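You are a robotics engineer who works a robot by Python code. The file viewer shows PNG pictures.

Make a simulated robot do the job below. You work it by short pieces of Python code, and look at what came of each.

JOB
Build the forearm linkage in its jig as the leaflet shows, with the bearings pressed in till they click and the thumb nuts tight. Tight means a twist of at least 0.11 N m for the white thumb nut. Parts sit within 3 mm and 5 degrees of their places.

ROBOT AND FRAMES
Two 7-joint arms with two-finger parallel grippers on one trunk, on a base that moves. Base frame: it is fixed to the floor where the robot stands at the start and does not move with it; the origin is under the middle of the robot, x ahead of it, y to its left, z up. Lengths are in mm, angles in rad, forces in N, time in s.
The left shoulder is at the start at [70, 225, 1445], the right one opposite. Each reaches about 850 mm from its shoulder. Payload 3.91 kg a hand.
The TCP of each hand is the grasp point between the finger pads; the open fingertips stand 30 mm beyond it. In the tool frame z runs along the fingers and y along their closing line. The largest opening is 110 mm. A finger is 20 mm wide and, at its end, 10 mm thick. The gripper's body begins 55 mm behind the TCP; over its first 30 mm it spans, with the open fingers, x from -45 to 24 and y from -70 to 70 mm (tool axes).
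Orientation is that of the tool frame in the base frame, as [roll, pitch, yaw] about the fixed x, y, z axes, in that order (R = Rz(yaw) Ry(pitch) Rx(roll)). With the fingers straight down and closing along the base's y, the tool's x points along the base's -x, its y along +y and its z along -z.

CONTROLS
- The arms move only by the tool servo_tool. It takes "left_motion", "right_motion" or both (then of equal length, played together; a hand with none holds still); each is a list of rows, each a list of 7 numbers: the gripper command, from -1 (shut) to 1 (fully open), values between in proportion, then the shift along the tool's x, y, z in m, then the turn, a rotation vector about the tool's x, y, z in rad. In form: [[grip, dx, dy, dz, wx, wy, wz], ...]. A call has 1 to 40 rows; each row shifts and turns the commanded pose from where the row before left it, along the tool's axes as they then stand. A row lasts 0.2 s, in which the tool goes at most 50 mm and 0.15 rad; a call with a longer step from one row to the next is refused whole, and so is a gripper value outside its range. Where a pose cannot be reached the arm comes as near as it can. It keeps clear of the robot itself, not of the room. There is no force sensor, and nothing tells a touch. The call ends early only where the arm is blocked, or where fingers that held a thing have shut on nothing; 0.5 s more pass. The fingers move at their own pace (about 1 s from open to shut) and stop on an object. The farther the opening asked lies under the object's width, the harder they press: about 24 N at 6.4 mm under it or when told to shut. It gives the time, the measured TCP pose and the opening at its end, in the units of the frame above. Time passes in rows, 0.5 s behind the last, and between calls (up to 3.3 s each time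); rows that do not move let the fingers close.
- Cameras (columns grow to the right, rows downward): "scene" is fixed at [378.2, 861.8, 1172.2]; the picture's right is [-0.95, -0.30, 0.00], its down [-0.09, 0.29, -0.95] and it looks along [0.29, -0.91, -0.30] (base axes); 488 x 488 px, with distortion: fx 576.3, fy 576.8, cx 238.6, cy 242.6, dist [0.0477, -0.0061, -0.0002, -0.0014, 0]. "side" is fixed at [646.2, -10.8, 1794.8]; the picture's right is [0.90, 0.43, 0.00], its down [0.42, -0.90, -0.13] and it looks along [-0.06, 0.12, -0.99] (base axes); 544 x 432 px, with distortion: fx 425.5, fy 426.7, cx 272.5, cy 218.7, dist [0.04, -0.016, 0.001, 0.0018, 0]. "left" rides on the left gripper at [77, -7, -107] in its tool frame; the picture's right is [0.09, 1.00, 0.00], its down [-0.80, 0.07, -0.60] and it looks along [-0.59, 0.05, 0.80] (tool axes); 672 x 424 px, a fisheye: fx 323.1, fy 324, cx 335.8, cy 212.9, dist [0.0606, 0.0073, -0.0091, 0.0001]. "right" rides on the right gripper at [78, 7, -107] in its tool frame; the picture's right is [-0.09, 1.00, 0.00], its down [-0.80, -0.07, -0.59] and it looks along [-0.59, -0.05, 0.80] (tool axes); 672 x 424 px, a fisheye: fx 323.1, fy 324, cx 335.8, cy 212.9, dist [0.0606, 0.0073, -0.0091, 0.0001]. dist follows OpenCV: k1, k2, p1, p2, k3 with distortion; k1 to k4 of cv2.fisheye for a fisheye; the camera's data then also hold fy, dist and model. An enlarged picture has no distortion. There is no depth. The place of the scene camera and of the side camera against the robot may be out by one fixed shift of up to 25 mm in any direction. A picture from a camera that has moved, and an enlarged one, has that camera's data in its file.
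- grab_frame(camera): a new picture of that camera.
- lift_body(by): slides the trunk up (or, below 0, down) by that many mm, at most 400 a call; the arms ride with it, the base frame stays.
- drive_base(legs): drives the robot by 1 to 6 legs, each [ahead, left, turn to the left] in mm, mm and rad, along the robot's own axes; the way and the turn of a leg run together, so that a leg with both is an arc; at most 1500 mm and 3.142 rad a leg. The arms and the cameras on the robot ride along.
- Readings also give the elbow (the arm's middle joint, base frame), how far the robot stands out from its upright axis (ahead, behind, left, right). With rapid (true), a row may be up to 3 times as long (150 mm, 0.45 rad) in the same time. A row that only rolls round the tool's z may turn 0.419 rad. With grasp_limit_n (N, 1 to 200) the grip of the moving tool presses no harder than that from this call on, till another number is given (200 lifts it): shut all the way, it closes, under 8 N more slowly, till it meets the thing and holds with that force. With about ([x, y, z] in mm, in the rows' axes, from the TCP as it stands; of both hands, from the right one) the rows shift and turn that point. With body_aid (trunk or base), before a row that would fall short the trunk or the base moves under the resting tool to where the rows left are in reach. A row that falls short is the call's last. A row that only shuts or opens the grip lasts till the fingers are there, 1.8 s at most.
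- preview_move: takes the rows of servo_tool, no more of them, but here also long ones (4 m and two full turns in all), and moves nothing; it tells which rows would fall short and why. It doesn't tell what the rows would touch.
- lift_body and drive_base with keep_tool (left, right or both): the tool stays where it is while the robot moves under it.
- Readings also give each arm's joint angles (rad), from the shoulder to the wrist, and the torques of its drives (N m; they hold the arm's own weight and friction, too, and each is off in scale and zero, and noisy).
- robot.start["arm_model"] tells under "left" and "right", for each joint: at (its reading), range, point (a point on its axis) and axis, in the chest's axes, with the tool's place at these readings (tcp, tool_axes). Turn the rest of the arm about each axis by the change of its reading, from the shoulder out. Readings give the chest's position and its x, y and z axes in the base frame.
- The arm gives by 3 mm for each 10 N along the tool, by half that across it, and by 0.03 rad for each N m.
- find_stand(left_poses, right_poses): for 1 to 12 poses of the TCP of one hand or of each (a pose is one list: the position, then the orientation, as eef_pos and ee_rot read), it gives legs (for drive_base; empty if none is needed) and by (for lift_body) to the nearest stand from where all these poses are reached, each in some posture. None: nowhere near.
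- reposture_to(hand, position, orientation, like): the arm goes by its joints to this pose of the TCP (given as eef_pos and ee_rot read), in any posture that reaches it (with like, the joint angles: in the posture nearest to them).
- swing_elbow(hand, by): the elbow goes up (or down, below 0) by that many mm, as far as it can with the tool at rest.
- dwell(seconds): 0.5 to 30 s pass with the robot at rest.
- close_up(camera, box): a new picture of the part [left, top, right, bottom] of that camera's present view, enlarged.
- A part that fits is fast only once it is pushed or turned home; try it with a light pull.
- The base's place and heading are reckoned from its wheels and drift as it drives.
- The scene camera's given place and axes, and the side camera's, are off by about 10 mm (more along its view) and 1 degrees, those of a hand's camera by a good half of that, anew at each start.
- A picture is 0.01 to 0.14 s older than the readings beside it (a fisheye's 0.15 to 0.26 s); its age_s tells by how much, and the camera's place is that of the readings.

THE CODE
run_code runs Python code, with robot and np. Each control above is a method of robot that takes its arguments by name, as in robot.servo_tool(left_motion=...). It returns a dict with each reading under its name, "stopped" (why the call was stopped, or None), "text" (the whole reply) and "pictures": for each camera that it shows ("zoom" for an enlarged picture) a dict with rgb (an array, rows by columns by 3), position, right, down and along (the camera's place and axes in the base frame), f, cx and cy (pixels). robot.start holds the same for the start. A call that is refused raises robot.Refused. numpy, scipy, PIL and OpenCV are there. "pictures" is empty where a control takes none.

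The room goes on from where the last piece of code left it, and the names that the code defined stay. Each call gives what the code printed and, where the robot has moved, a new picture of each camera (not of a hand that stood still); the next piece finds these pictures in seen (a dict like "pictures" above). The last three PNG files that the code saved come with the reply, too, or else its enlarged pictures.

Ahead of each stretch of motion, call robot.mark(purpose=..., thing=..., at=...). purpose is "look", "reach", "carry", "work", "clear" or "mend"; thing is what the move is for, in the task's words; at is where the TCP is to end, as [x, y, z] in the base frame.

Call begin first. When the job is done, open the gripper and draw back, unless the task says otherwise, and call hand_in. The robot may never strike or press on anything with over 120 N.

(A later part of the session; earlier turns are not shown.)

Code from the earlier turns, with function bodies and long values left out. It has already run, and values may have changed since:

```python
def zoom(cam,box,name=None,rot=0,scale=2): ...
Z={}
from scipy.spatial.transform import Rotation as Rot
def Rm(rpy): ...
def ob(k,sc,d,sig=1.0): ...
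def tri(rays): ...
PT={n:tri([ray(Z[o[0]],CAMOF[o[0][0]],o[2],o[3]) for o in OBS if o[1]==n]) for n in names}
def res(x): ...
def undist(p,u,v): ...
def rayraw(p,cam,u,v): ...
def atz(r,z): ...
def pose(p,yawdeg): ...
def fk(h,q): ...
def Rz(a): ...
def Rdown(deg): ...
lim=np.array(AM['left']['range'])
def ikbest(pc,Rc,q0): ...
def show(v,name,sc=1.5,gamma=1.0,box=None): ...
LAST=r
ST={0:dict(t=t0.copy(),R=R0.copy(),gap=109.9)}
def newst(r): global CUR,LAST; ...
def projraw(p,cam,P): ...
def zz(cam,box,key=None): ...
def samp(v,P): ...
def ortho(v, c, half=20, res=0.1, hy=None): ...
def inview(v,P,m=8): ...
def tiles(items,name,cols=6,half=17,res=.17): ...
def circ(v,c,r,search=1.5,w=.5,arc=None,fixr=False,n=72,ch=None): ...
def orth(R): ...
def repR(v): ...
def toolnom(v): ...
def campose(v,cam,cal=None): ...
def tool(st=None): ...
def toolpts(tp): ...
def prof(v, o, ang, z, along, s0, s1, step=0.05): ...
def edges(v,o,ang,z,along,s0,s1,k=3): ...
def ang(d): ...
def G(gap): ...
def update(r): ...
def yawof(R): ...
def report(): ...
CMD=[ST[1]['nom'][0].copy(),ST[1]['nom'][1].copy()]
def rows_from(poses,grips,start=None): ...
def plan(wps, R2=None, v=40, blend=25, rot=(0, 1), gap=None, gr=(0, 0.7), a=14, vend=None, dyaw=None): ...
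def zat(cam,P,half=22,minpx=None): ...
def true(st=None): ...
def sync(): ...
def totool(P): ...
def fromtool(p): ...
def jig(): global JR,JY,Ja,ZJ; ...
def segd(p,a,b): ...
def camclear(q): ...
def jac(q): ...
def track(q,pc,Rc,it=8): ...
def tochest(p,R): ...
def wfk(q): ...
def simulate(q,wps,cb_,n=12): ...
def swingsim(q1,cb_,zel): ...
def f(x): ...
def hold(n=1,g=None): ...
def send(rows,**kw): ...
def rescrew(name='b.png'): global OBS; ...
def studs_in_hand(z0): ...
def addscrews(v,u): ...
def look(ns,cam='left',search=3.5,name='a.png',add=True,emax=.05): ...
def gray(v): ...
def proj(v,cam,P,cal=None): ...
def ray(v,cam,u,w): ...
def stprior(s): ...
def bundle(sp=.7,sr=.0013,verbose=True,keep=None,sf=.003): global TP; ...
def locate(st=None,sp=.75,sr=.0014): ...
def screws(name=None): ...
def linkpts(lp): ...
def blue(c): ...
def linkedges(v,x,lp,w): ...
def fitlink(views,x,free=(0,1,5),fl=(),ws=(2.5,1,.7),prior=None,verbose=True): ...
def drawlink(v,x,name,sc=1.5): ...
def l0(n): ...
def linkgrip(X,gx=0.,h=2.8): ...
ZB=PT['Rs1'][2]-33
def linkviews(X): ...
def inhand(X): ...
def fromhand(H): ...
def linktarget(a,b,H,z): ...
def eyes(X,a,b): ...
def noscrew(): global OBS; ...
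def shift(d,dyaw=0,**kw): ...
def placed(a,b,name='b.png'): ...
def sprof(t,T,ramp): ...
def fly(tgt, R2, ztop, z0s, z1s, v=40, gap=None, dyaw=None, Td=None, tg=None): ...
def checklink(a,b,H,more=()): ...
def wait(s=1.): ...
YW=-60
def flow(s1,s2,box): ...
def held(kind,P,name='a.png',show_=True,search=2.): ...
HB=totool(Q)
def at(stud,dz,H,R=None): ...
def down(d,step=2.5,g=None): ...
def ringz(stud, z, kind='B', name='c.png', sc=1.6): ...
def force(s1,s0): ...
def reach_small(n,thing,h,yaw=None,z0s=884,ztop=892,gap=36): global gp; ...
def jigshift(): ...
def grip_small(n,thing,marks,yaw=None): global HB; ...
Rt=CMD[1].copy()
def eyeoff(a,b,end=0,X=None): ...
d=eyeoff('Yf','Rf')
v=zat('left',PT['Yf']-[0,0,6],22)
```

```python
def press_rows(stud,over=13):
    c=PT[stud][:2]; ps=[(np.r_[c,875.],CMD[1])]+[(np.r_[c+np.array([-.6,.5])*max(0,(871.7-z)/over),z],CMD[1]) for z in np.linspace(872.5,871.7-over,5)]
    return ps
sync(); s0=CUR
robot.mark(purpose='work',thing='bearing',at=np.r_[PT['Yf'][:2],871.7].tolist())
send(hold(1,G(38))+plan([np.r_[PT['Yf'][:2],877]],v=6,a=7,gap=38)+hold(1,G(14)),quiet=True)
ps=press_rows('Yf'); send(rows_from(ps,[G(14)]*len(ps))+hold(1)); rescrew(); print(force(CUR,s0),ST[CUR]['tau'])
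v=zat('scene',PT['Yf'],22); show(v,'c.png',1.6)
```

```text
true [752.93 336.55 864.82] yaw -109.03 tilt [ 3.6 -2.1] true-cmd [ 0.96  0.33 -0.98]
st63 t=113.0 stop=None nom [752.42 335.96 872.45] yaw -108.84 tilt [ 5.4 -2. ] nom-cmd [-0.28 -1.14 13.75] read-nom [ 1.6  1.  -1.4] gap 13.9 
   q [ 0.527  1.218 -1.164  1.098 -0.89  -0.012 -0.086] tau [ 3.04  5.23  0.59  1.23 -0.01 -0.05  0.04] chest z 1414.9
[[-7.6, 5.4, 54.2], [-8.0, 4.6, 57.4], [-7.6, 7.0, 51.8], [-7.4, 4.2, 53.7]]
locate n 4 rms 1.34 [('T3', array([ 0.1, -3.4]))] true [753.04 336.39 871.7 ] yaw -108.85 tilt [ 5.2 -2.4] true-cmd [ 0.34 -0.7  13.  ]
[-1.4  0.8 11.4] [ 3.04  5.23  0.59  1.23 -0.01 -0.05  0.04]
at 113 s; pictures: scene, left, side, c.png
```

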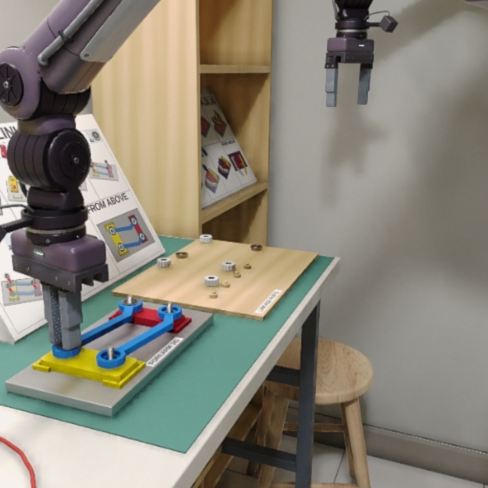

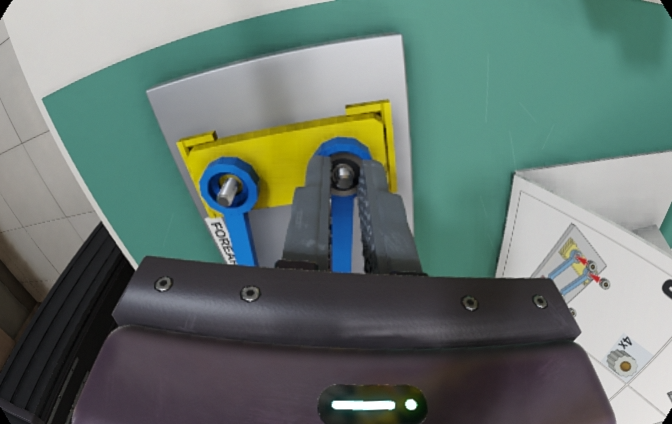

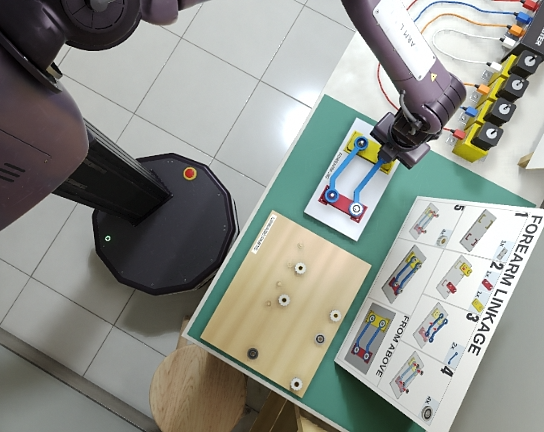

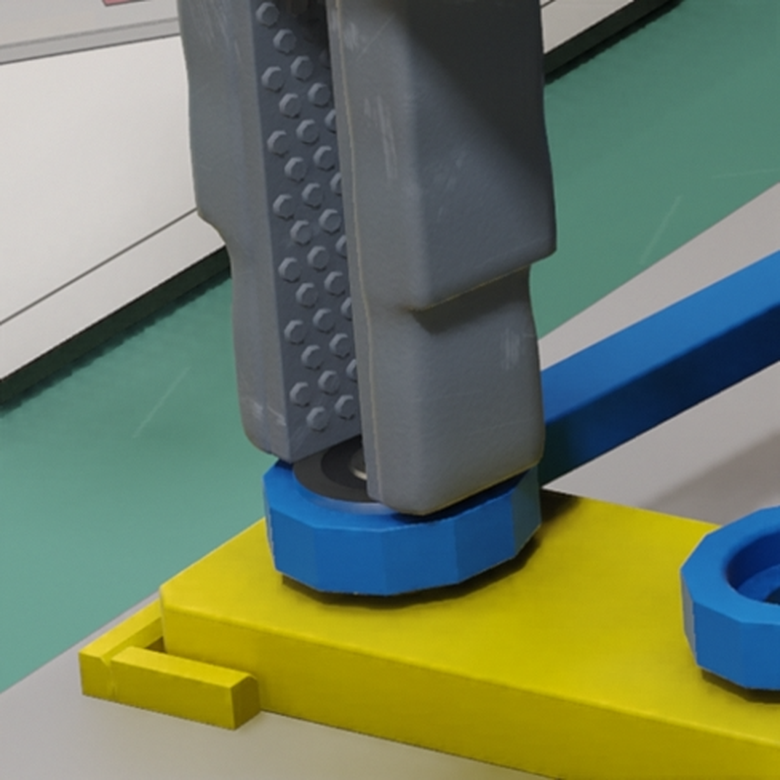

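```python
Rb=np.array(LAST['chest axes']).T; cb=np.array(LAST['chest position']); qn=ST[CUR]['q'].copy()
def P3(n,z): return [PT[n][0],PT[n][1],z]
seq=[]
for a,b in (('B3','Yn'),('B4','Rn'),('N4','Rf'),('N3','Yf'),('N2','Yn'),('N1','Rn')): seq+=[(a+'h',P3(a,880),-60),(a,P3(a,843),-60),(b,P3(b,897),-60)]
for dz in (-70,-90,-110):
    print(dz); cb2=cb+[0,0,dz]
    for (n,p,y),q2 in zip(seq,simulate(qn,[(p,y) for n,p,y in seq],cb2,n=16)):
        print(' ',n,q2.round(2),'margin',np.minimum(q2-lim[:,0],lim[:,1]-q2).min().round(2),'smin',np.linalg.svd(jac(q2)[2])[1][-1].round(),'err',np.linalg.norm(Rb@fk('left',q2)[0]+cb2-p).round(1))
```

```text
-70
  B3h [ 1.    0.31 -1.04  0.74 -1.34 -0.59  1.18] margin 0.12 smin 69.0 err 0.0
  B3 [ 0.98  0.26 -1.08  0.61 -1.22 -0.55  1.08] margin 0.24 smin 57.0 err 0.0
  Yn [ 0.26  1.61 -0.96  1.63 -0.88 -0.    1.  ] margin 0.58 smin 91.0 err 0.0
  B4h [ 0.91  0.17 -1.1   0.99 -1.43 -0.71  1.58] margin 0.03 smin 94.0 err 0.0
  B4 [ 0.88  0.14 -1.14  0.9  -1.3  -0.69  1.47] margin 0.17 smin 86.0 err 0.0
  Rn [ 0.41  1.35 -0.89  1.78 -1.15 -0.29  1.25] margin 0.32 smin 103.0 err 0.0
  N4h [ 1.15 -0.12 -0.59  0.04 -1.01 -0.96  0.67] margin 0.0 smin 23.0 err 15.0
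  N4 [ 1.05 -0.15 -0.49  0.06 -0.68 -0.98  0.36] margin 0.03 smin 21.0 err 0.0
  Rf [ 0.79  1.24 -1.21  1.54 -1.18 -0.22  1.18] margin 0.28 smin 117.0 err 0.0
  N3h [ 1.05  0.51 -1.27  0.93 -1.31 -0.37  1.27] margin 0.16 smin 81.0 err 0.0
  N3 [ 1.01  0.45 -1.31  0.8  -1.21 -0.35  1.19] margin 0.25 smin 71.0 err 0.0
  Yf [ 0.73  1.43 -1.25  1.36 -1.05 -0.    0.88] margin 0.42 smin 97.0 err 0.0
  N2h [ 0.91  0.63 -1.27  1.44 -1.37 -0.5   1.65] margin 0.1 smin 126.0 err 0.0
  N2 [ 0.87  0.59 -1.31  1.35 -1.27 -0.51  1.56] margin 0.2 smin 121.0 err 0.0
  Yn [ 0.62  1.6  -1.3   1.63 -0.89 -0.01  0.99] margin 0.57 smin 113.0 err 0.0
  N1h [ 0.84  0.86 -1.25  1.6  -1.31 -0.45  1.56] margin 0.15 smin 131.0 err 0.0
  N1 [ 0.8   0.82 -1.28  1.51 -1.21 -0.47  1.48] margin 0.26 smin 129.0 err 0.0
  Rn [ 0.7   1.38 -1.24  1.79 -1.09 -0.25  1.29] margin 0.38 smin 121.0 err 0.0
-90
  B3h [ 1.02  0.33 -1.05  0.8  -1.4  -0.58  1.24] margin 0.06 smin 74.0 err 0.0
  B3 [ 0.99  0.29 -1.08  0.69 -1.29 -0.56  1.14] margin 0.18 smin 64.0 err 0.0
  Yn [ 0.29  1.66 -0.95  1.68 -0.9   0.02  1.03] margin 0.56 smin 91.0 err 0.0
  B4h [ 0.94  0.18 -1.1   1.04 -1.49 -0.69  1.65] margin -0.03 smin 97.0 err 0.0
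  B4 [ 0.9   0.16 -1.14  0.96 -1.37 -0.69  1.54] margin 0.1 smin 91.0 err 0.0
  Rn [ 0.42  1.38 -0.86  1.83 -1.19 -0.27  1.29] margin 0.27 smin 99.0 err 0.0
  N4h [ 1.23 -0.19 -1.04 -0.02 -1.17 -0.56  0.93] margin -0.05 smin 12.0 err 7.1
  N4 [ 1.12 -0.15 -0.63  0.03 -0.87 -0.89  0.56] margin -0.01 smin 21.0 err 0.0
  Rf [ 0.75 -0.1  -2.21 -1.19 -1.66  0.94  0.11] margin -1.22 smin 106.0 err 0.0
  N3h [ 0.95 -0.32 -2.32 -0.71 -1.37  0.74  0.89] margin -0.74 smin 92.0 err 0.0
  N3 [ 0.92 -0.3  -2.28 -0.62 -1.25  0.71  0.99] margin -0.66 smin 85.0 err 0.0
  Yf [ 0.73  0.26 -2.15 -0.96 -1.61  1.1  -0.01] margin -1.0 smin 95.0 err 0.0
  N2h [ 0.62 -0.6  -2.55 -1.19 -1.52  0.79  0.79] margin -1.22 smin 117.0 err 0.0
  N2 [ 0.58 -0.58 -2.52 -1.12 -1.37  0.78  0.91] margin -1.16 smin 120.0 err 0.0
  Yn [ 0.6   0.2  -2.1  -1.18 -1.79  1.14 -0.26] margin -1.22 smin 80.0 err 0.0
  N1h [ 0.54 -0.46 -2.57 -1.31 -1.62  0.93  0.57] margin -1.34 smin 98.0 err 0.0
  N1 [ 0.5  -0.46 -2.54 -1.25 -1.43  0.93  0.74] margin -1.28 smin 101.0 err 0.0
  Rn [ 0.55 -0.13 -2.33 -1.4  -1.86  1.07 -0.05] margin -1.44 smin 79.0 err 0.0
-110
  B3h [ 1.05  0.35 -1.05  0.85 -1.46 -0.57  1.3 ] margin 0.01 smin 77.0 err 0.0
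  B3 [ 1.01  0.32 -1.08  0.76 -1.35 -0.56  1.21] margin 0.12 smin 70.0 err 0.0
  Yn [ 0.32  1.7  -0.96  1.72 -0.93  0.04  1.04] margin 0.54 smin 90.0 err 0.0
  B4h [ 0.97  0.19 -1.1   1.08 -1.55 -0.67  1.71] margin -0.09 smin 99.0 err 0.0
  B4 [ 0.93  0.18 -1.14  1.01 -1.43 -0.68  1.61] margin 0.03 smin 94.0 err 0.0
  Rn [ 0.43  1.41 -0.83  1.87 -1.24 -0.25  1.32] margin 0.23 smin 95.0 err 0.0
  N4h [ 1.23 -0.1  -1.1   0.18 -1.28 -0.54  1.09] margin 0.15 smin 17.0 err 1.1
  N4 [ 1.17 -0.15 -0.77  0.02 -1.02 -0.79  0.73] margin -0.02 smin 18.0 err 0.0
  Rf [ 1.04 -0.18 -1.79 -1.29 -1.52  0.53 -0.06] margin -1.32 smin 134.0 err 0.0
  N3h [ 1.16 -0.39 -1.81 -0.79 -1.35  0.32  0.65] margin -0.82 smin 90.0 err 0.0
  N3 [ 1.11 -0.34 -1.79 -0.7  -1.27  0.31  0.71] margin -0.73 smin 84.0 err 0.0
  Yf [ 1.01  0.21 -1.75 -1.05 -1.54  0.62 -0.24] margin -1.09 smin 118.0 err 0.0
  N2h [ 0.98 -0.77 -1.92 -1.29 -1.36  0.37  0.56] margin -1.33 smin 127.0 err 0.0
  N2 [ 0.93 -0.74 -1.89 -1.22 -1.26  0.38  0.62] margin -1.25 smin 124.0 err 0.0
  Yn [ 0.92  0.14 -1.73 -1.29 -1.62  0.69 -0.43] margin -1.33 smin 131.0 err 0.0
  N1h [ 0.92 -0.67 -1.94 -1.42 -1.42  0.48  0.34] margin -1.45 smin 133.0 err 0.0
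  N1 [ 0.87 -0.64 -1.9  -1.34 -1.31  0.49  0.42] margin -1.38 smin 132.0 err 0.0
  Rn [ 0.91 -0.29 -1.85 -1.53 -1.6   0.63 -0.19] margin -1.56 smin 121.0 err 0.0
at 113 s; pictures: none, as the robot has not moved
```

```python
Rb0,cb0=Rb.copy(),cb.copy(); bc=np.array([191.1,-14.5,0])
for dh in (-.3,-.38):
    Rb=Rb0; q1=simulate(qn,[([710,235,900],-85)],cb0)[0]; Q_=Rz(dh); Rb=Q_@Rb0; cb2=bc+Q_@(cb0-bc); print(dh,Rb@fk('left',q1)[0]+cb2)
    for (n,p,y),q2 in zip(seq,simulate(q1,[(p,y) for n,p,y in seq],cb2,n=16)):
        print(' ',n,q2.round(2),'margin',np.minimum(q2-lim[:,0],lim[:,1]-q2).min().round(2),'smin',np.linalg.svd(jac(q2)[2])[1][-1].round(),'err',np.linalg.norm(Rb@fk('left',q2)[0]+cb2-p).round(1))
Rb=Rb0
```

```text
-0.3 [760.548  70.51  900.013]
  B3h [ 0.72  0.71 -0.98  0.99 -1.17 -0.47  1.26] margin 0.29 smin 89.0 err 0.0
  B3 [ 0.71  0.64 -1.02  0.84 -1.07 -0.44  1.16] margin 0.39 smin 77.0 err 0.0
  Yn [-0.15  1.7  -1.24  1.54 -0.18  0.16  1.28] margin 0.87 smin 110.0 err 0.0
  B4h [ 0.65  0.52 -0.97  1.19 -1.25 -0.7   1.57] margin 0.22 smin 112.0 err 0.0
  B4 [ 0.63  0.48 -1.01  1.07 -1.12 -0.68  1.46] margin 0.35 smin 104.0 err 0.0
  Rn [-0.04  1.61 -1.02  1.76 -0.52 -0.13  1.36] margin 0.75 smin 107.0 err 0.0
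  N4h [ 0.89  0.37 -0.98  0.59 -1.14 -0.56  1.17] margin 0.32 smin 55.0 err 0.0
  N4 [ 0.91  0.24 -0.99  0.31 -1.   -0.49  1.  ] margin 0.28 smin 28.0 err 0.0
  Rf [ 0.1   1.51 -0.98  1.56 -0.69 -0.05  1.26] margin 0.77 smin 98.0 err 0.0
  N3h [ 0.62  0.85 -0.93  1.09 -1.15 -0.42  1.21] margin 0.32 smin 94.0 err 0.0
  N3 [ 0.62  0.78 -0.97  0.95 -1.06 -0.4   1.13] margin 0.41 smin 84.0 err 0.0
  Yf [-0.11  1.61 -1.08  1.34 -0.4   0.26  1.18] margin 0.96 smin 82.0 err 0.0
  N2h [ 0.41  0.91 -0.89  1.52 -1.16 -0.58  1.52] margin 0.31 smin 118.0 err 0.0
  N2 [ 0.39  0.85 -0.93  1.4  -1.05 -0.58  1.41] margin 0.42 smin 121.0 err 0.0
  Yn [-0.23  1.7  -1.17  1.54 -0.17  0.16  1.29] margin 0.86 smin 107.0 err 0.0
  N1h [ 0.23  1.12 -0.83  1.64 -1.02 -0.47  1.44] margin 0.45 smin 111.0 err 0.0
  N1 [ 0.22  1.04 -0.87  1.52 -0.94 -0.48  1.35] margin 0.53 smin 117.0 err 0.0
  Rn [-0.12  1.61 -0.94  1.76 -0.51 -0.13  1.37] margin 0.75 smin 102.0 err 0.0
-0.38 [765.52   24.731 900.013]
  B3h [ 0.65  0.83 -0.96  1.09 -1.15 -0.42  1.32] margin 0.31 smin 94.0 err 0.0
  B3 [ 0.64  0.76 -1.    0.95 -1.06 -0.4   1.23] margin 0.41 smin 85.0 err 0.0
  Yn [-0.24  1.71 -1.33  1.53 -0.    0.18  1.38] margin 0.85 smin 117.0 err 0.0
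  B4h [ 0.59  0.63 -0.93  1.28 -1.24 -0.68  1.62] margin 0.22 smin 117.0 err 0.0
  B4 [ 0.57  0.59 -0.97  1.16 -1.11 -0.66  1.51] margin 0.35 smin 110.0 err 0.0
  Rn [-0.14  1.68 -1.08  1.78 -0.35 -0.09  1.43] margin 0.73 smin 110.0 err 0.0
  N4h [ 0.81  0.51 -0.92  0.74 -1.17 -0.56  1.24] margin 0.3 smin 69.0 err 0.0
  N4 [ 0.82  0.42 -0.96  0.55 -1.05 -0.51  1.12] margin 0.42 smin 51.0 err 0.0
  Rf [-0.11  1.6  -0.94  1.59 -0.52  0.02  1.36] margin 0.92 smin 94.0 err 0.0
  N3h [ 0.48  0.95 -0.82  1.17 -1.13 -0.4   1.24] margin 0.33 smin 95.0 err 0.0
  N3 [ 0.49  0.87 -0.85  1.03 -1.05 -0.39  1.15] margin 0.42 smin 89.0 err 0.0
  Yf [-0.34  1.66 -1.07  1.35 -0.17  0.3   1.34] margin 0.81 smin 85.0 err 0.0
  N2h [ 0.25  0.98 -0.75  1.58 -1.13 -0.57  1.52] margin 0.34 smin 112.0 err 0.0
  N2 [ 0.25  0.92 -0.79  1.46 -1.02 -0.58  1.42] margin 0.44 smin 117.0 err 0.0
  Yn [-0.48  1.73 -1.14  1.53  0.05  0.18  1.42] margin 0.68 smin 111.0 err 0.0
  N1h [ 0.01  1.19 -0.67  1.69 -0.96 -0.45  1.46] margin 0.51 smin 101.0 err 0.0
  N1 [ 0.03  1.1  -0.71  1.57 -0.89 -0.46  1.36] margin 0.58 smin 110.0 err 0.0
  Rn [-0.4   1.7  -0.86  1.78 -0.32 -0.08  1.46] margin 0.73 smin 98.0 err 0.0
at 113 s; pictures: none, as the robot has not moved
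```

```python
DR=[np.eye(3),np.zeros(3)]
def dr_pic(p):
    p['position']=DR[0]@p['position']+DR[1]
    for k in ('right','down','along'): p[k]=DR[0]@p[k]
def zz(cam,box,key=None):
    v=zoom(cam,box); v['st']=CUR; v['cam']=cam
    if cam=='left': dr_pic(v)
    key=key or f"{dict(side='s',scene='c',left='l',right='r')[cam]}_{len(Z)}"; v['key']=key; Z[key]=v; return v
def update(r):
    newst(r); p=dict(r['pictures'].get('left') or robot.grab_frame(camera='left')['pictures']['left']); dr_pic(p); s=ST[CUR]
    s['t']=DR[0]@s['t']+DR[1]; s['R']=DR[0]@s['R']; s['nom']=toolnom(p); p['st']=CUR; s['pic']=p; s['DR']=[DR[0].copy(),DR[1].copy()]
robot.mark(purpose='reach',thing='bearing',at=np.r_[PT['B3'][:2],ZB+33].tolist())
send(fly([710,235,900],Rdown(-70),900,886,0,gap=36))
r=robot.drive_base(legs=[[0,0,-.38]]); print(r['stopped'],r['robot x, y, heading']); wait(.5)
CMD[0]=(ST[CUR]['nom'][0]+ST[CUR]['t'])/2; CMD[1]=ST[CUR]['nom'][1].copy(); report()
look(['N1','N2','N3','B3'],search=8); locate(sp=8,sr=.01)
```

```text
st64 t=115.5 stop=None nom [709.71 237.29 902.27] yaw -69.76 tilt [-1.7 -1.8] nom-cmd [-0.29  2.29  2.27] read-nom [ 0.4 -1.7 -2. ] gap 35.5 
   q [ 0.438  1.267 -1.03   1.522 -0.983 -0.246  0.883] tau [ 9.27 10.82  6.75  2.99 -0.16  0.1   0.01] chest z 1414.0
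None [197.5, -11.9, -0.825]
st65 t=117.8 stop=None nom [767.24  23.69 901.66] yaw -91.85 tilt [-4.4 -1. ] nom-cmd [ 0.27 -0.1   0.68] read-nom [-0.5  0.2 -1.4] gap 35.5 
   q [ 0.438  1.267 -1.03   1.522 -0.983 -0.244  0.88 ] tau [ 8.85 11.08  6.77  2.98 -0.04  0.03 -0.01] chest z 1413.0
N1 [ 0.4  -2.06] r5.73 e0.017; N2 [ 0.36 -2.26] r5.71 e0.020; N3 [ 0.47 -2.27] r5.64 e0.031; B3 [ 0.46 -2.27] r9.25 e0.014
locate n 4 rms 0.55 [] true [766.4   25.19 901.54] yaw -91.84 tilt [-4.4 -0.5] true-cmd [-0.57  1.39  0.56]
at 118 s; pictures: scene, right, left, side, a.png
```

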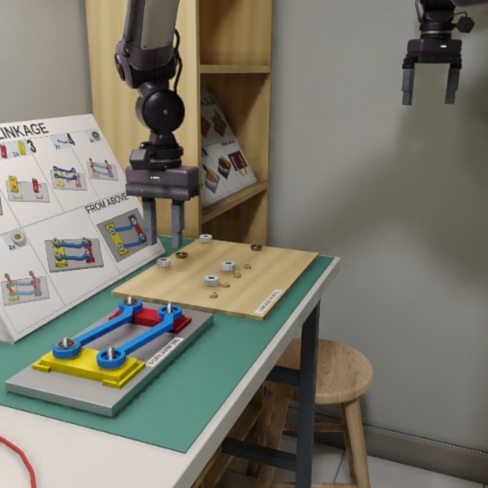

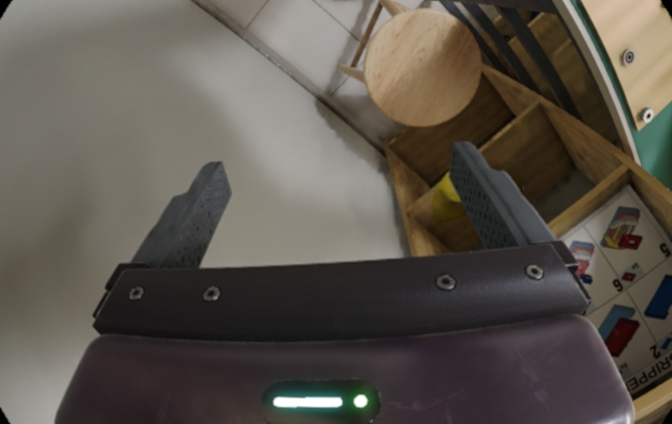

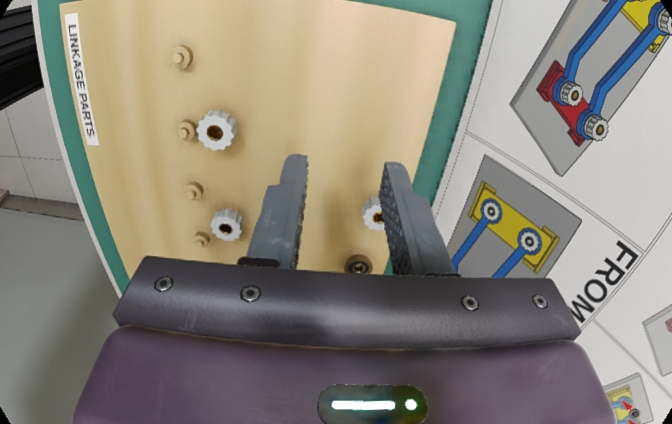

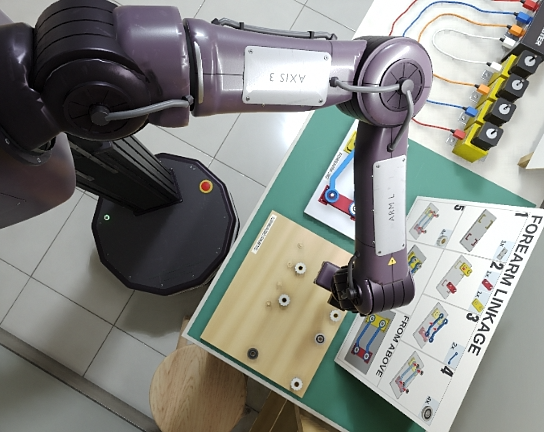

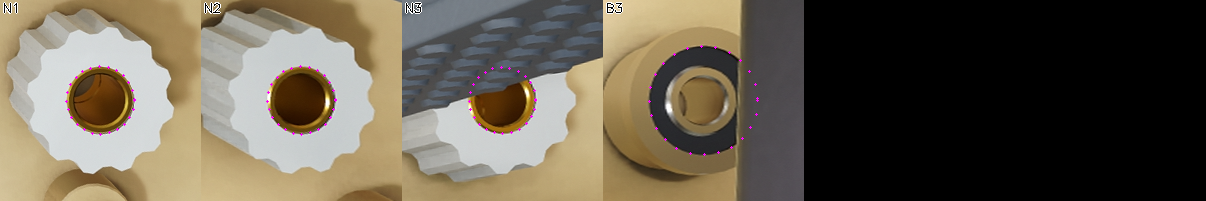

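```python
sync(); DR[1]=np.array([-.4,1.2,0])
gp=np.r_[PT['B3'][:2],ZB+33]
send(fly(gp+[0,0,2],Rdown(YW),CMD[0][2],0,862)); wait(.5)
look(['B3','N2','N3','N4','B4','P4'],name=None); locate()
def studs(update_=True):
    for n in ('Yn','Yf','Rn','Rf'):
        res_={}
        for cam in ('side','scene'):
            v=zat(cam,PT[n]); c,rr,e=circ(v,PT[n],3.0,1.4,w=.35)
            if e<.062 and abs(rr-3.02)<.13: res_[cam]=c-(np.array([0,.13,0]) if cam=='side' else 0)
        print(n,{k:(c-PT[n])[:2].round(2).tolist() for k,c in res_.items()})
        if update_ and res_: PT[n]=res_['side']*.7+res_['scene']*.3 if len(res_)==2 else list(res_.values())[0]
    print(np.linalg.norm(PT['Yn']-PT['Rn']),np.linalg.norm(PT['Yf']-PT['Rf']))
studs(); ringz('Yf',842); ringz('Rf',842,name=None); XN=placed('Yn','Rn')
```

```text
true [766.4   25.19 901.54] yaw -91.84 tilt [-4.4 -0.5] true-cmd [-0.57  1.39  0.56]
st66 t=120.4 stop=None nom [786.68 -98.43 846.  ] yaw -60.10 tilt [-2.2  1.7] nom-cmd [-1.47 -0.96  0.61] read-nom [ 1.2  0.7 -1.8] gap 35.5 
   q [ 0.616  0.791 -0.983  1.016 -1.065 -0.414  1.265] tau [13.03  6.78  5.36  3.91 -0.02 -0.11  0.02] chest z 1414.3
B3 [-1.   -1.35] r9.32 e0.008; N2 [-1.78 -0.79] r5.79 e0.018; N3 [-0.72 -0.96] r5.76 e0.013; N4 [1.91 3.47] r5.68 e0.116 BAD; B4 [-2.2  -1.73] r9.31 e0.015; P4 [ 2.01 -3.69] r2.59 e0.174 BAD
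locate n 4 rms 0.27 [] true [788.04 -98.28 845.03] yaw -59.97 tilt [-1.7  0.4] true-cmd [-0.11 -0.81 -0.35]
Yn {'side': [-0.37, 0.12], 'scene': [-0.38, 0.02]}
Yf {'side': [-0.39, 0.12], 'scene': [-0.35, 0.05]}
Rn {'scene': [-0.59, 0.31]}
Rf {'scene': [-0.53, 0.72]}
140.37619292643373 140.08712394571666
Yf stud shift [ 0.04 -0.05] e0.036 top z 841.51 e0.059
Rf stud shift [ 0.01 -0.01] e0.051 top z 841.56 e0.053
link [685.55 272.42 831.48] [ 0.    0.   85.36] [] n [54, 0, 96] med 0.070
eye-stud [  0.09   0.78 -17.84] [ -0.18   1.18 -17.83]
at 121 s; pictures: scene, left, side, c.png, b.png
```

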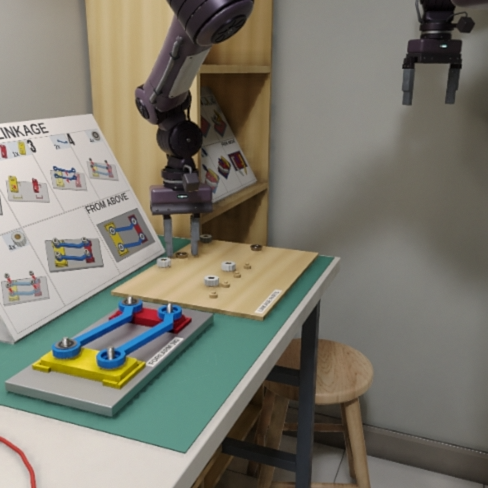

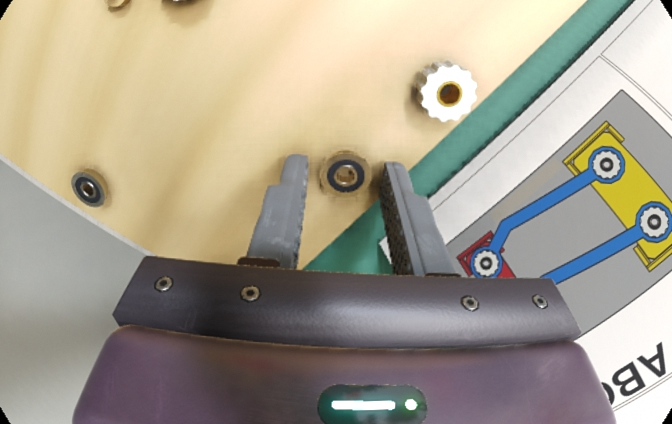

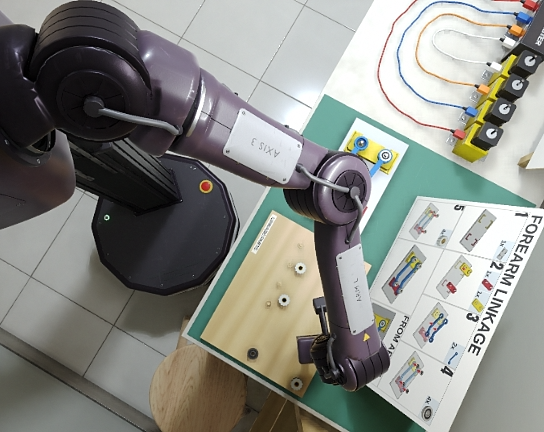

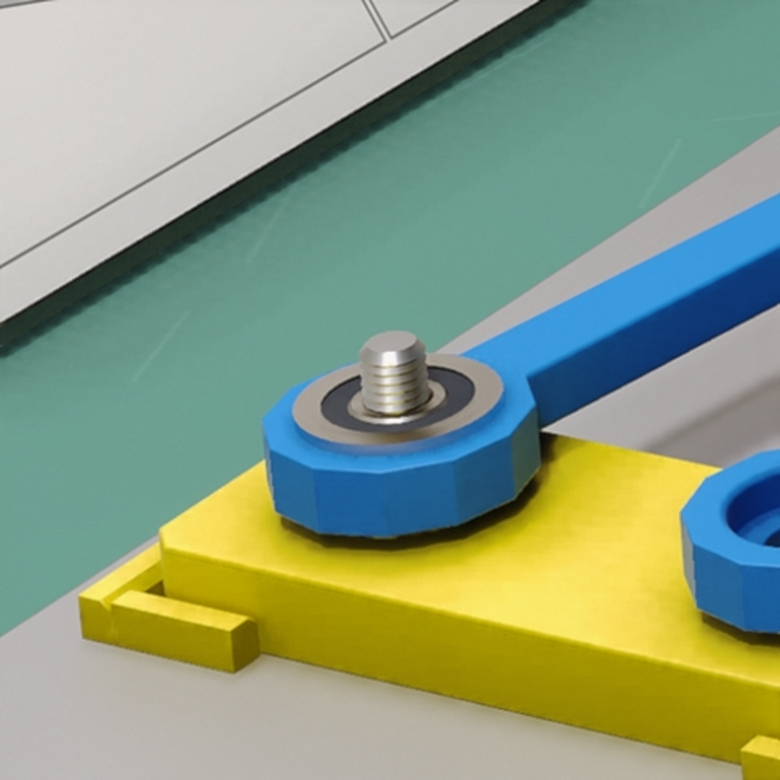

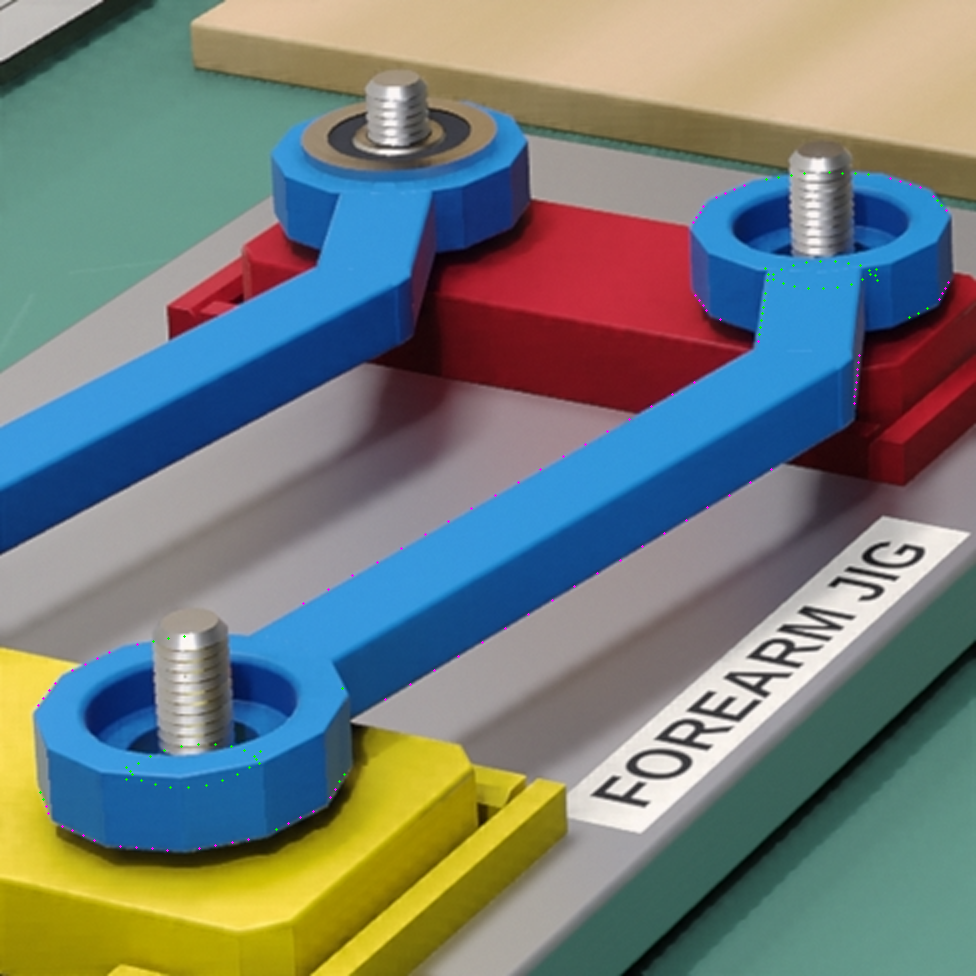

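```python
def sync(gr=.5):
    t,R=true(); print('true',t.round(2),'yaw %.2f'%yawof(R),'tilt',(R[:2,2]*1000).round(1),'true-cmd',(t-CMD[0]).round(2)); CMD[0]=t.copy()
    CMD[1]=Rot.from_rotvec(gr*Rot.from_matrix(R@CMD[1].T).as_rotvec()).as_matrix()@CMD[1]
grip_small('B3','bearing',['N2','N3','B4'])
assert 22<ST[CUR]['gap']<25.5 and abs(HB[0])<2
sync(); Rt=Rdown(YW); tg_=at('Yn',10.5,HB)
robot.mark(purpose='carry',thing='bearing',at=(tg_-[0,0,14]).tolist())
send(fly(tg_,Rt,893,858,886,v=38)); wait(.5)
look(['Yf','Rf','Rn'],name=None); locate(); rescrew(); Q=held('B',fromtool(HB)); print('off',Q-PT['Yn'],fromtool(HB)-PT['Yn'])
```

```text
true [788.04 -98.28 845.03] yaw -59.97 tilt [-1.7  0.4] true-cmd [-0.11 -0.81 -0.35]
st68 t=122.3 stop=None nom [788.06 -98.32 844.1 ] yaw -60.11 tilt [-3.2  0.9] nom-cmd [-0.09 -0.86  0.71] read-nom [ 1.   1.  -0.3] gap 23.7 
   q [ 0.618  0.787 -0.983  1.007 -1.063 -0.41   1.26 ] tau [13.78  6.76  5.54  4.13 -0.11  0.04  0.09] chest z 1414.3
N2 [-0.93 -1.08] r5.77 e0.015; N3 [-0.49 -1.29] r5.73 e0.013; B4 [-1.28 -1.42] r9.25 e0.013
locate n 3 rms 0.23 [] true [788.83 -97.68 843.78] yaw -60.00 tilt [-2.8  0.4] true-cmd [ 0.69 -0.21  0.39]
[[-0.8, 0.0, 61.9], [-1.0, 0.4, 60.9], [-0.8, 0.0, 70.0], [-1.0, 0.0, 71.7]]
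locate n 7 rms 0.48 [] true [788.91 -97.68 843.67] yaw -60.00 tilt [-4.5  1. ] true-cmd [ 0.77 -0.22  0.28]
held [788.59 -97.35 817.2 ] in tool [ 0.36 -0.02 26.47] miss 0.06 [(np.float64(9.23), np.float64(0.011)), (np.float64(9.17), np.float64(0.031))]
HB [ 0.381  0.003 26.431] 9.226466142286306 0.010318218744599306
true [788.91 -97.68 843.67] yaw -60.00 tilt [-4.5  1. ] true-cmd [ 0.77 -0.22  0.28]
st70 t=126.9 stop=None nom [690.8  340.99 884.96] yaw -60.07 tilt [1.5 1.7] nom-cmd [-0.5  -0.08 -1.29] read-nom [ 2.7  0.3 -1.1] gap 23.5 
   q [-0.243  1.681 -1.346  1.51   0.023  0.164  1.375] tau [ 0.76 15.77 -0.59 -0.08 -0.12  0.01  0.04] chest z 1413.5
Yf [-3.51  3.38] r2.78 e0.091 BAD; Rf [1.37 3.09] r3.00 e0.083 BAD; Rn [-0.02 -3.52] r2.96 e0.133 BAD
locate n 0 rms 0.00 [] true [692.03 340.56 884.47] yaw -60.17 tilt [3.  1.4] true-cmd [ 0.73 -0.52 -1.78]
[[2.4, 2.2, 66.5], [1.4, 4.4, 63.7], [1.6, 2.6, 73.1], [1.0, 3.0, 75.7]]
locate n 4 rms 1.12 [] true [691.43 340.97 883.97] yaw -60.17 tilt [3.2 1.4] true-cmd [ 0.13 -0.11 -2.28]
held [691.46 341.1  857.06] in tool [ 0.11 -0.01 26.91] miss 0.14 [(np.float64(9.23), np.float64(0.015)), (np.float64(9.17), np.float64(0.073))]
off [ 0.338 -0.31   7.745] [ 0.216 -0.073  8.222]
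at 127 s; pictures: scene, left, side, b.png, c.png
```

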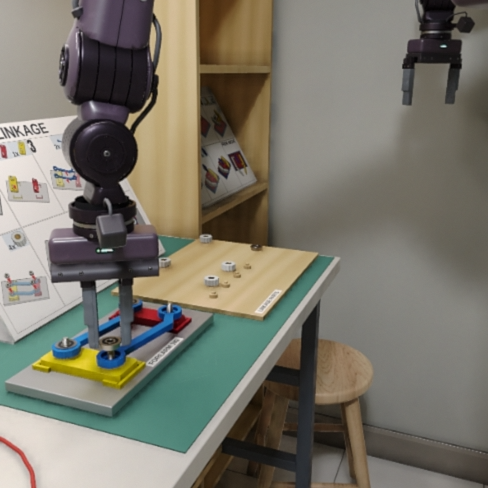

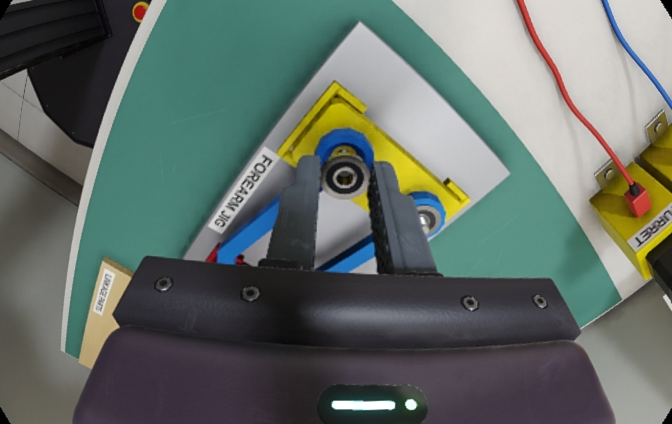

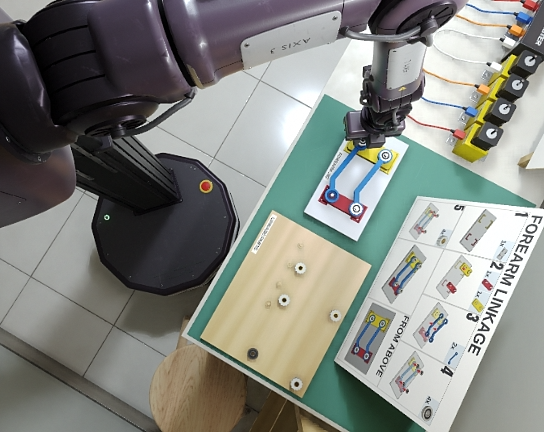

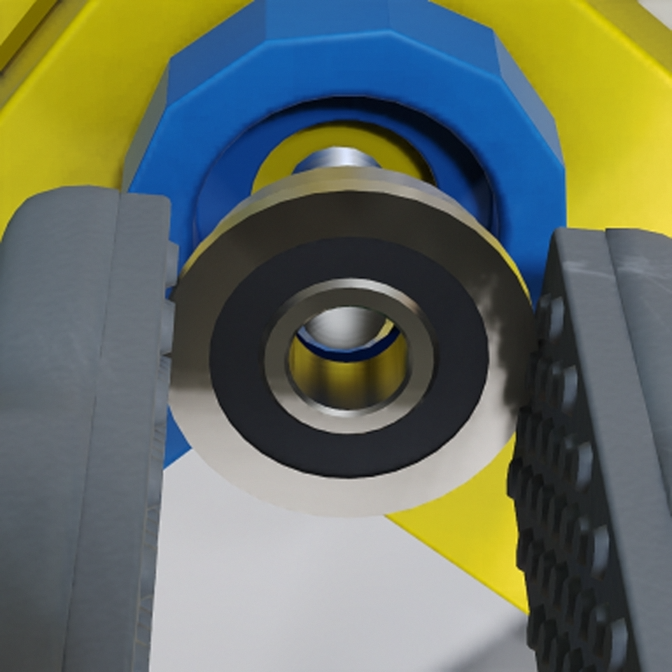

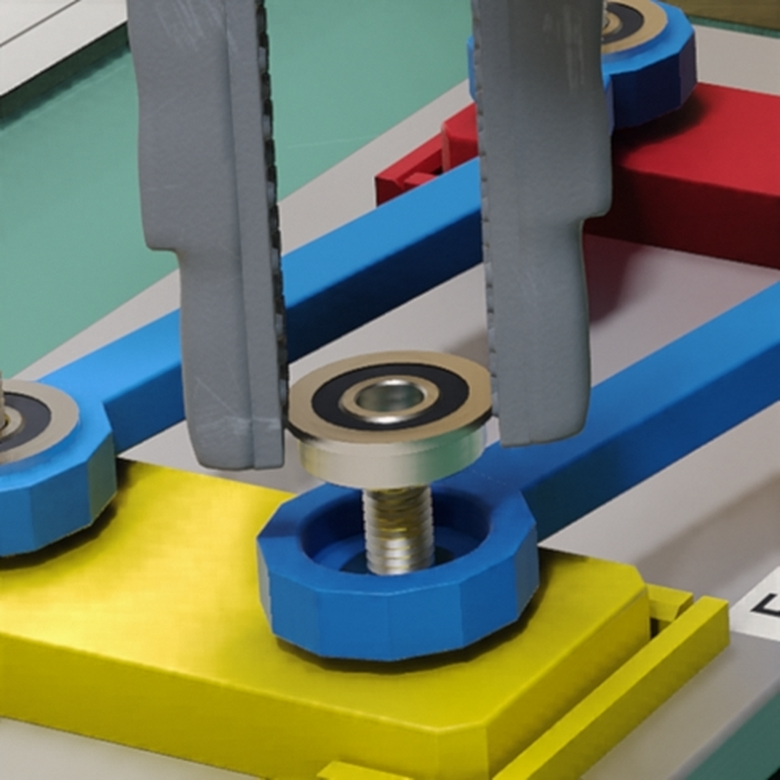

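```python
sync(); s0=CUR
send(shift([-.25,.35,-.6])+down(2.6,1.3)+down(5,2.5)+down(3.9,1.3)); wait(.5)
rescrew(); Q=held('B',fromtool(HB)); print('off',Q-PT['Yn'],fromtool(HB)-PT['Yn'],force(CUR,s0))
```

```text
true [691.43 340.97 883.97] yaw -60.17 tilt [3.2 1.4] true-cmd [ 0.13 -0.11 -2.28]
st72 t=129.5 stop=None nom [690.03 341.57 873.7 ] yaw -60.13 tilt [2.3 0. ] nom-cmd [-1.18  0.24  1.83] read-nom [ 0.9 -1.1 -2.2] gap 23.5 
   q [-0.239  1.642 -1.339  1.473  0.014  0.164  1.367] tau [ 0.35 15.4  -1.14 -1.17 -0.72 -0.09  0.  ] chest z 1413.5
[[-3.6, 3.2, 74.7], [-3.8, 5.0, 73.3], [-3.0, 5.4, 83.7], [-3.6, 3.2, 82.5]]
locate n 4 rms 1.25 [] true [691.11 340.85 872.59] yaw -60.20 tilt [3.2 0.1] true-cmd [-0.1  -0.48  0.71]
held [691.06 341.1  847.22] in tool [ 0.28  0.01 25.37] miss 0.00 [(np.float64(9.22), np.float64(0.033)), (np.float64(9.02), np.float64(0.099))]
off [-0.061 -0.31  -2.101] [-0.111 -0.226 -3.165] [ 0.6 -2.1  3.2]
at 130 s; pictures: scene, left, side, b.png, c.png
```

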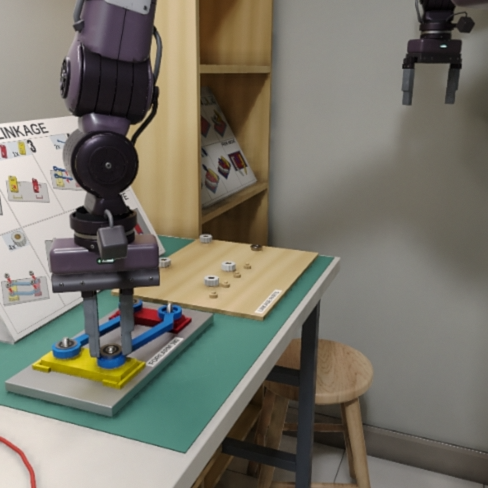

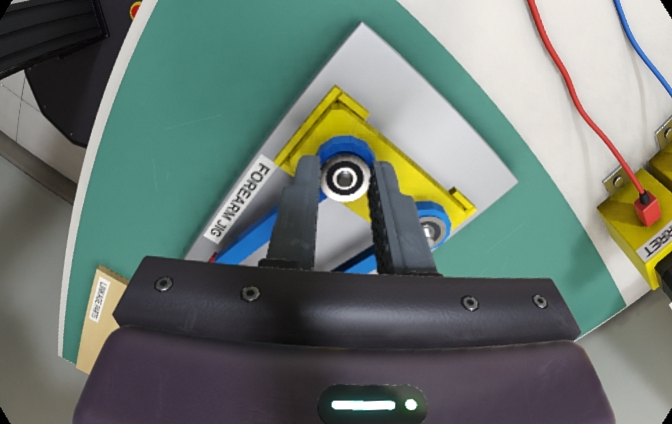

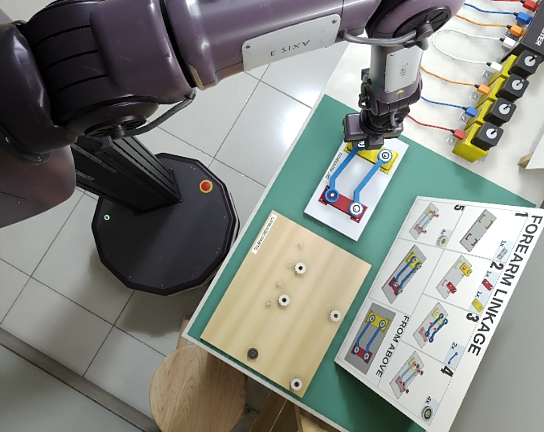

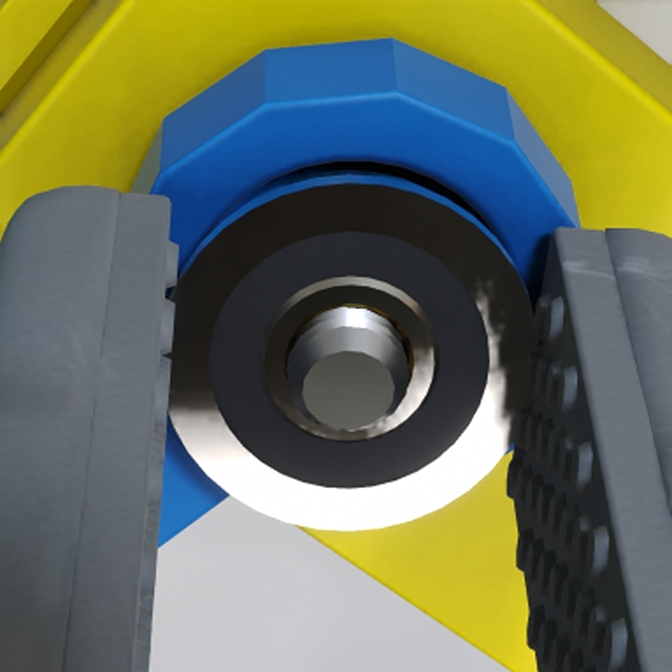

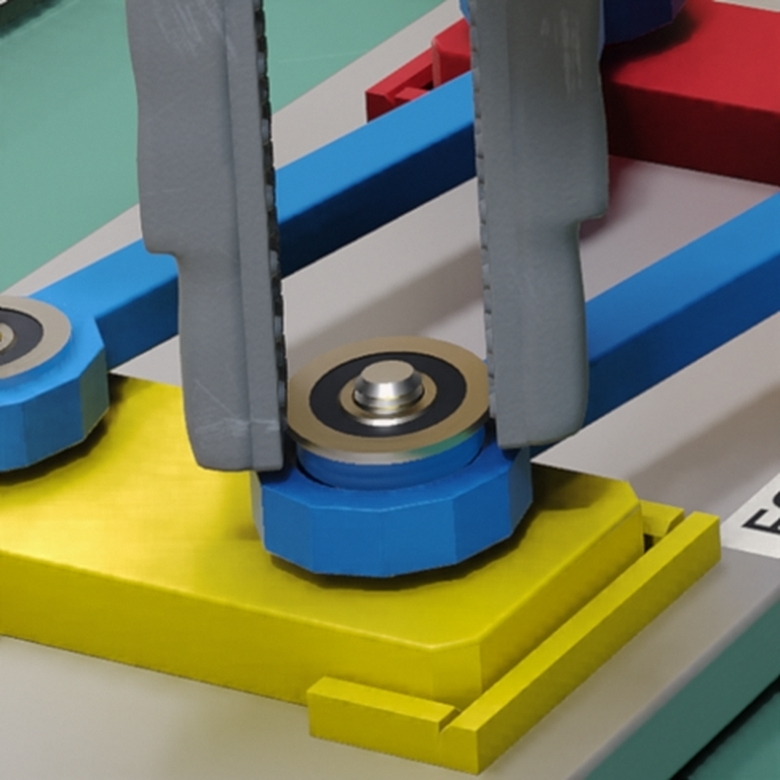

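```python
def roll(deg,step=.4,g=None,dz=0.):
    # deg > 0: anticlockwise seen from above
    a=-np.radians(deg); n=max(1,int(np.ceil(abs(a)/step))); return [[g,0,0,dz/n/1000,0,0,float(a/n)] for _ in range(n)]
robot.mark(purpose='mend',thing='blue link',at=np.r_[PT['Yn'][:2],865.7].tolist())
send(down(-1.2)+hold(1,G(44))+roll(-94.6-yawof(CMD[1]),.3),quiet=True)
send(plan([np.r_[PT['Yn'][:2]+[0,.7],865.7]],v=4,a=5)+hold(1)+hold(1,G(31.2))); wait(.5)
look(['Yf'],name=None); locate(); rescrew(); d=eyeoff('Yn','Rn')
v=zat('scene',PT['Yn'],22); show(v,'c.png',1.6); v=zat('left',PT['Yn']-[0,0,6],22); show(v,'b.png',1)
```

```text
st75 t=133.1 stop=None nom [691.02 341.8  867.33] yaw -94.46 tilt [1.3 2.2] nom-cmd [-0.09 -0.3   1.63] read-nom [ 0.6  1.2 -1.7] gap 32.7 
   q [-0.267  1.62  -1.307  1.447  0.007  0.169  0.761] tau [ 1.16 16.01  0.05 -0.47 -0.12  0.07  0.03] chest z 1413.5
Yf [ 0.73 -2.33] r3.01 e0.014
locate n 1 rms 0.05 [] true [691.09 342.6  865.88] yaw -94.60 tilt [1.7 1.1] true-cmd [-0.03  0.5   0.18]
[[2.8, -1.0, 90.4], [3.4, -0.8, 88.8], [1.8, -2.6, 69.5], [1.8, -2.6, 66.5]]
locate n 5 rms 0.63 [] true [690.57 343.06 866.47] yaw -94.52 tilt [5.3 1.9] true-cmd [-0.54  0.95  0.77]
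stud shift [-0.27  0.37] 0.015 eye-stud [-0.18  0.34]
at 134 s; pictures: scene, left, side, c.png, b.png
```

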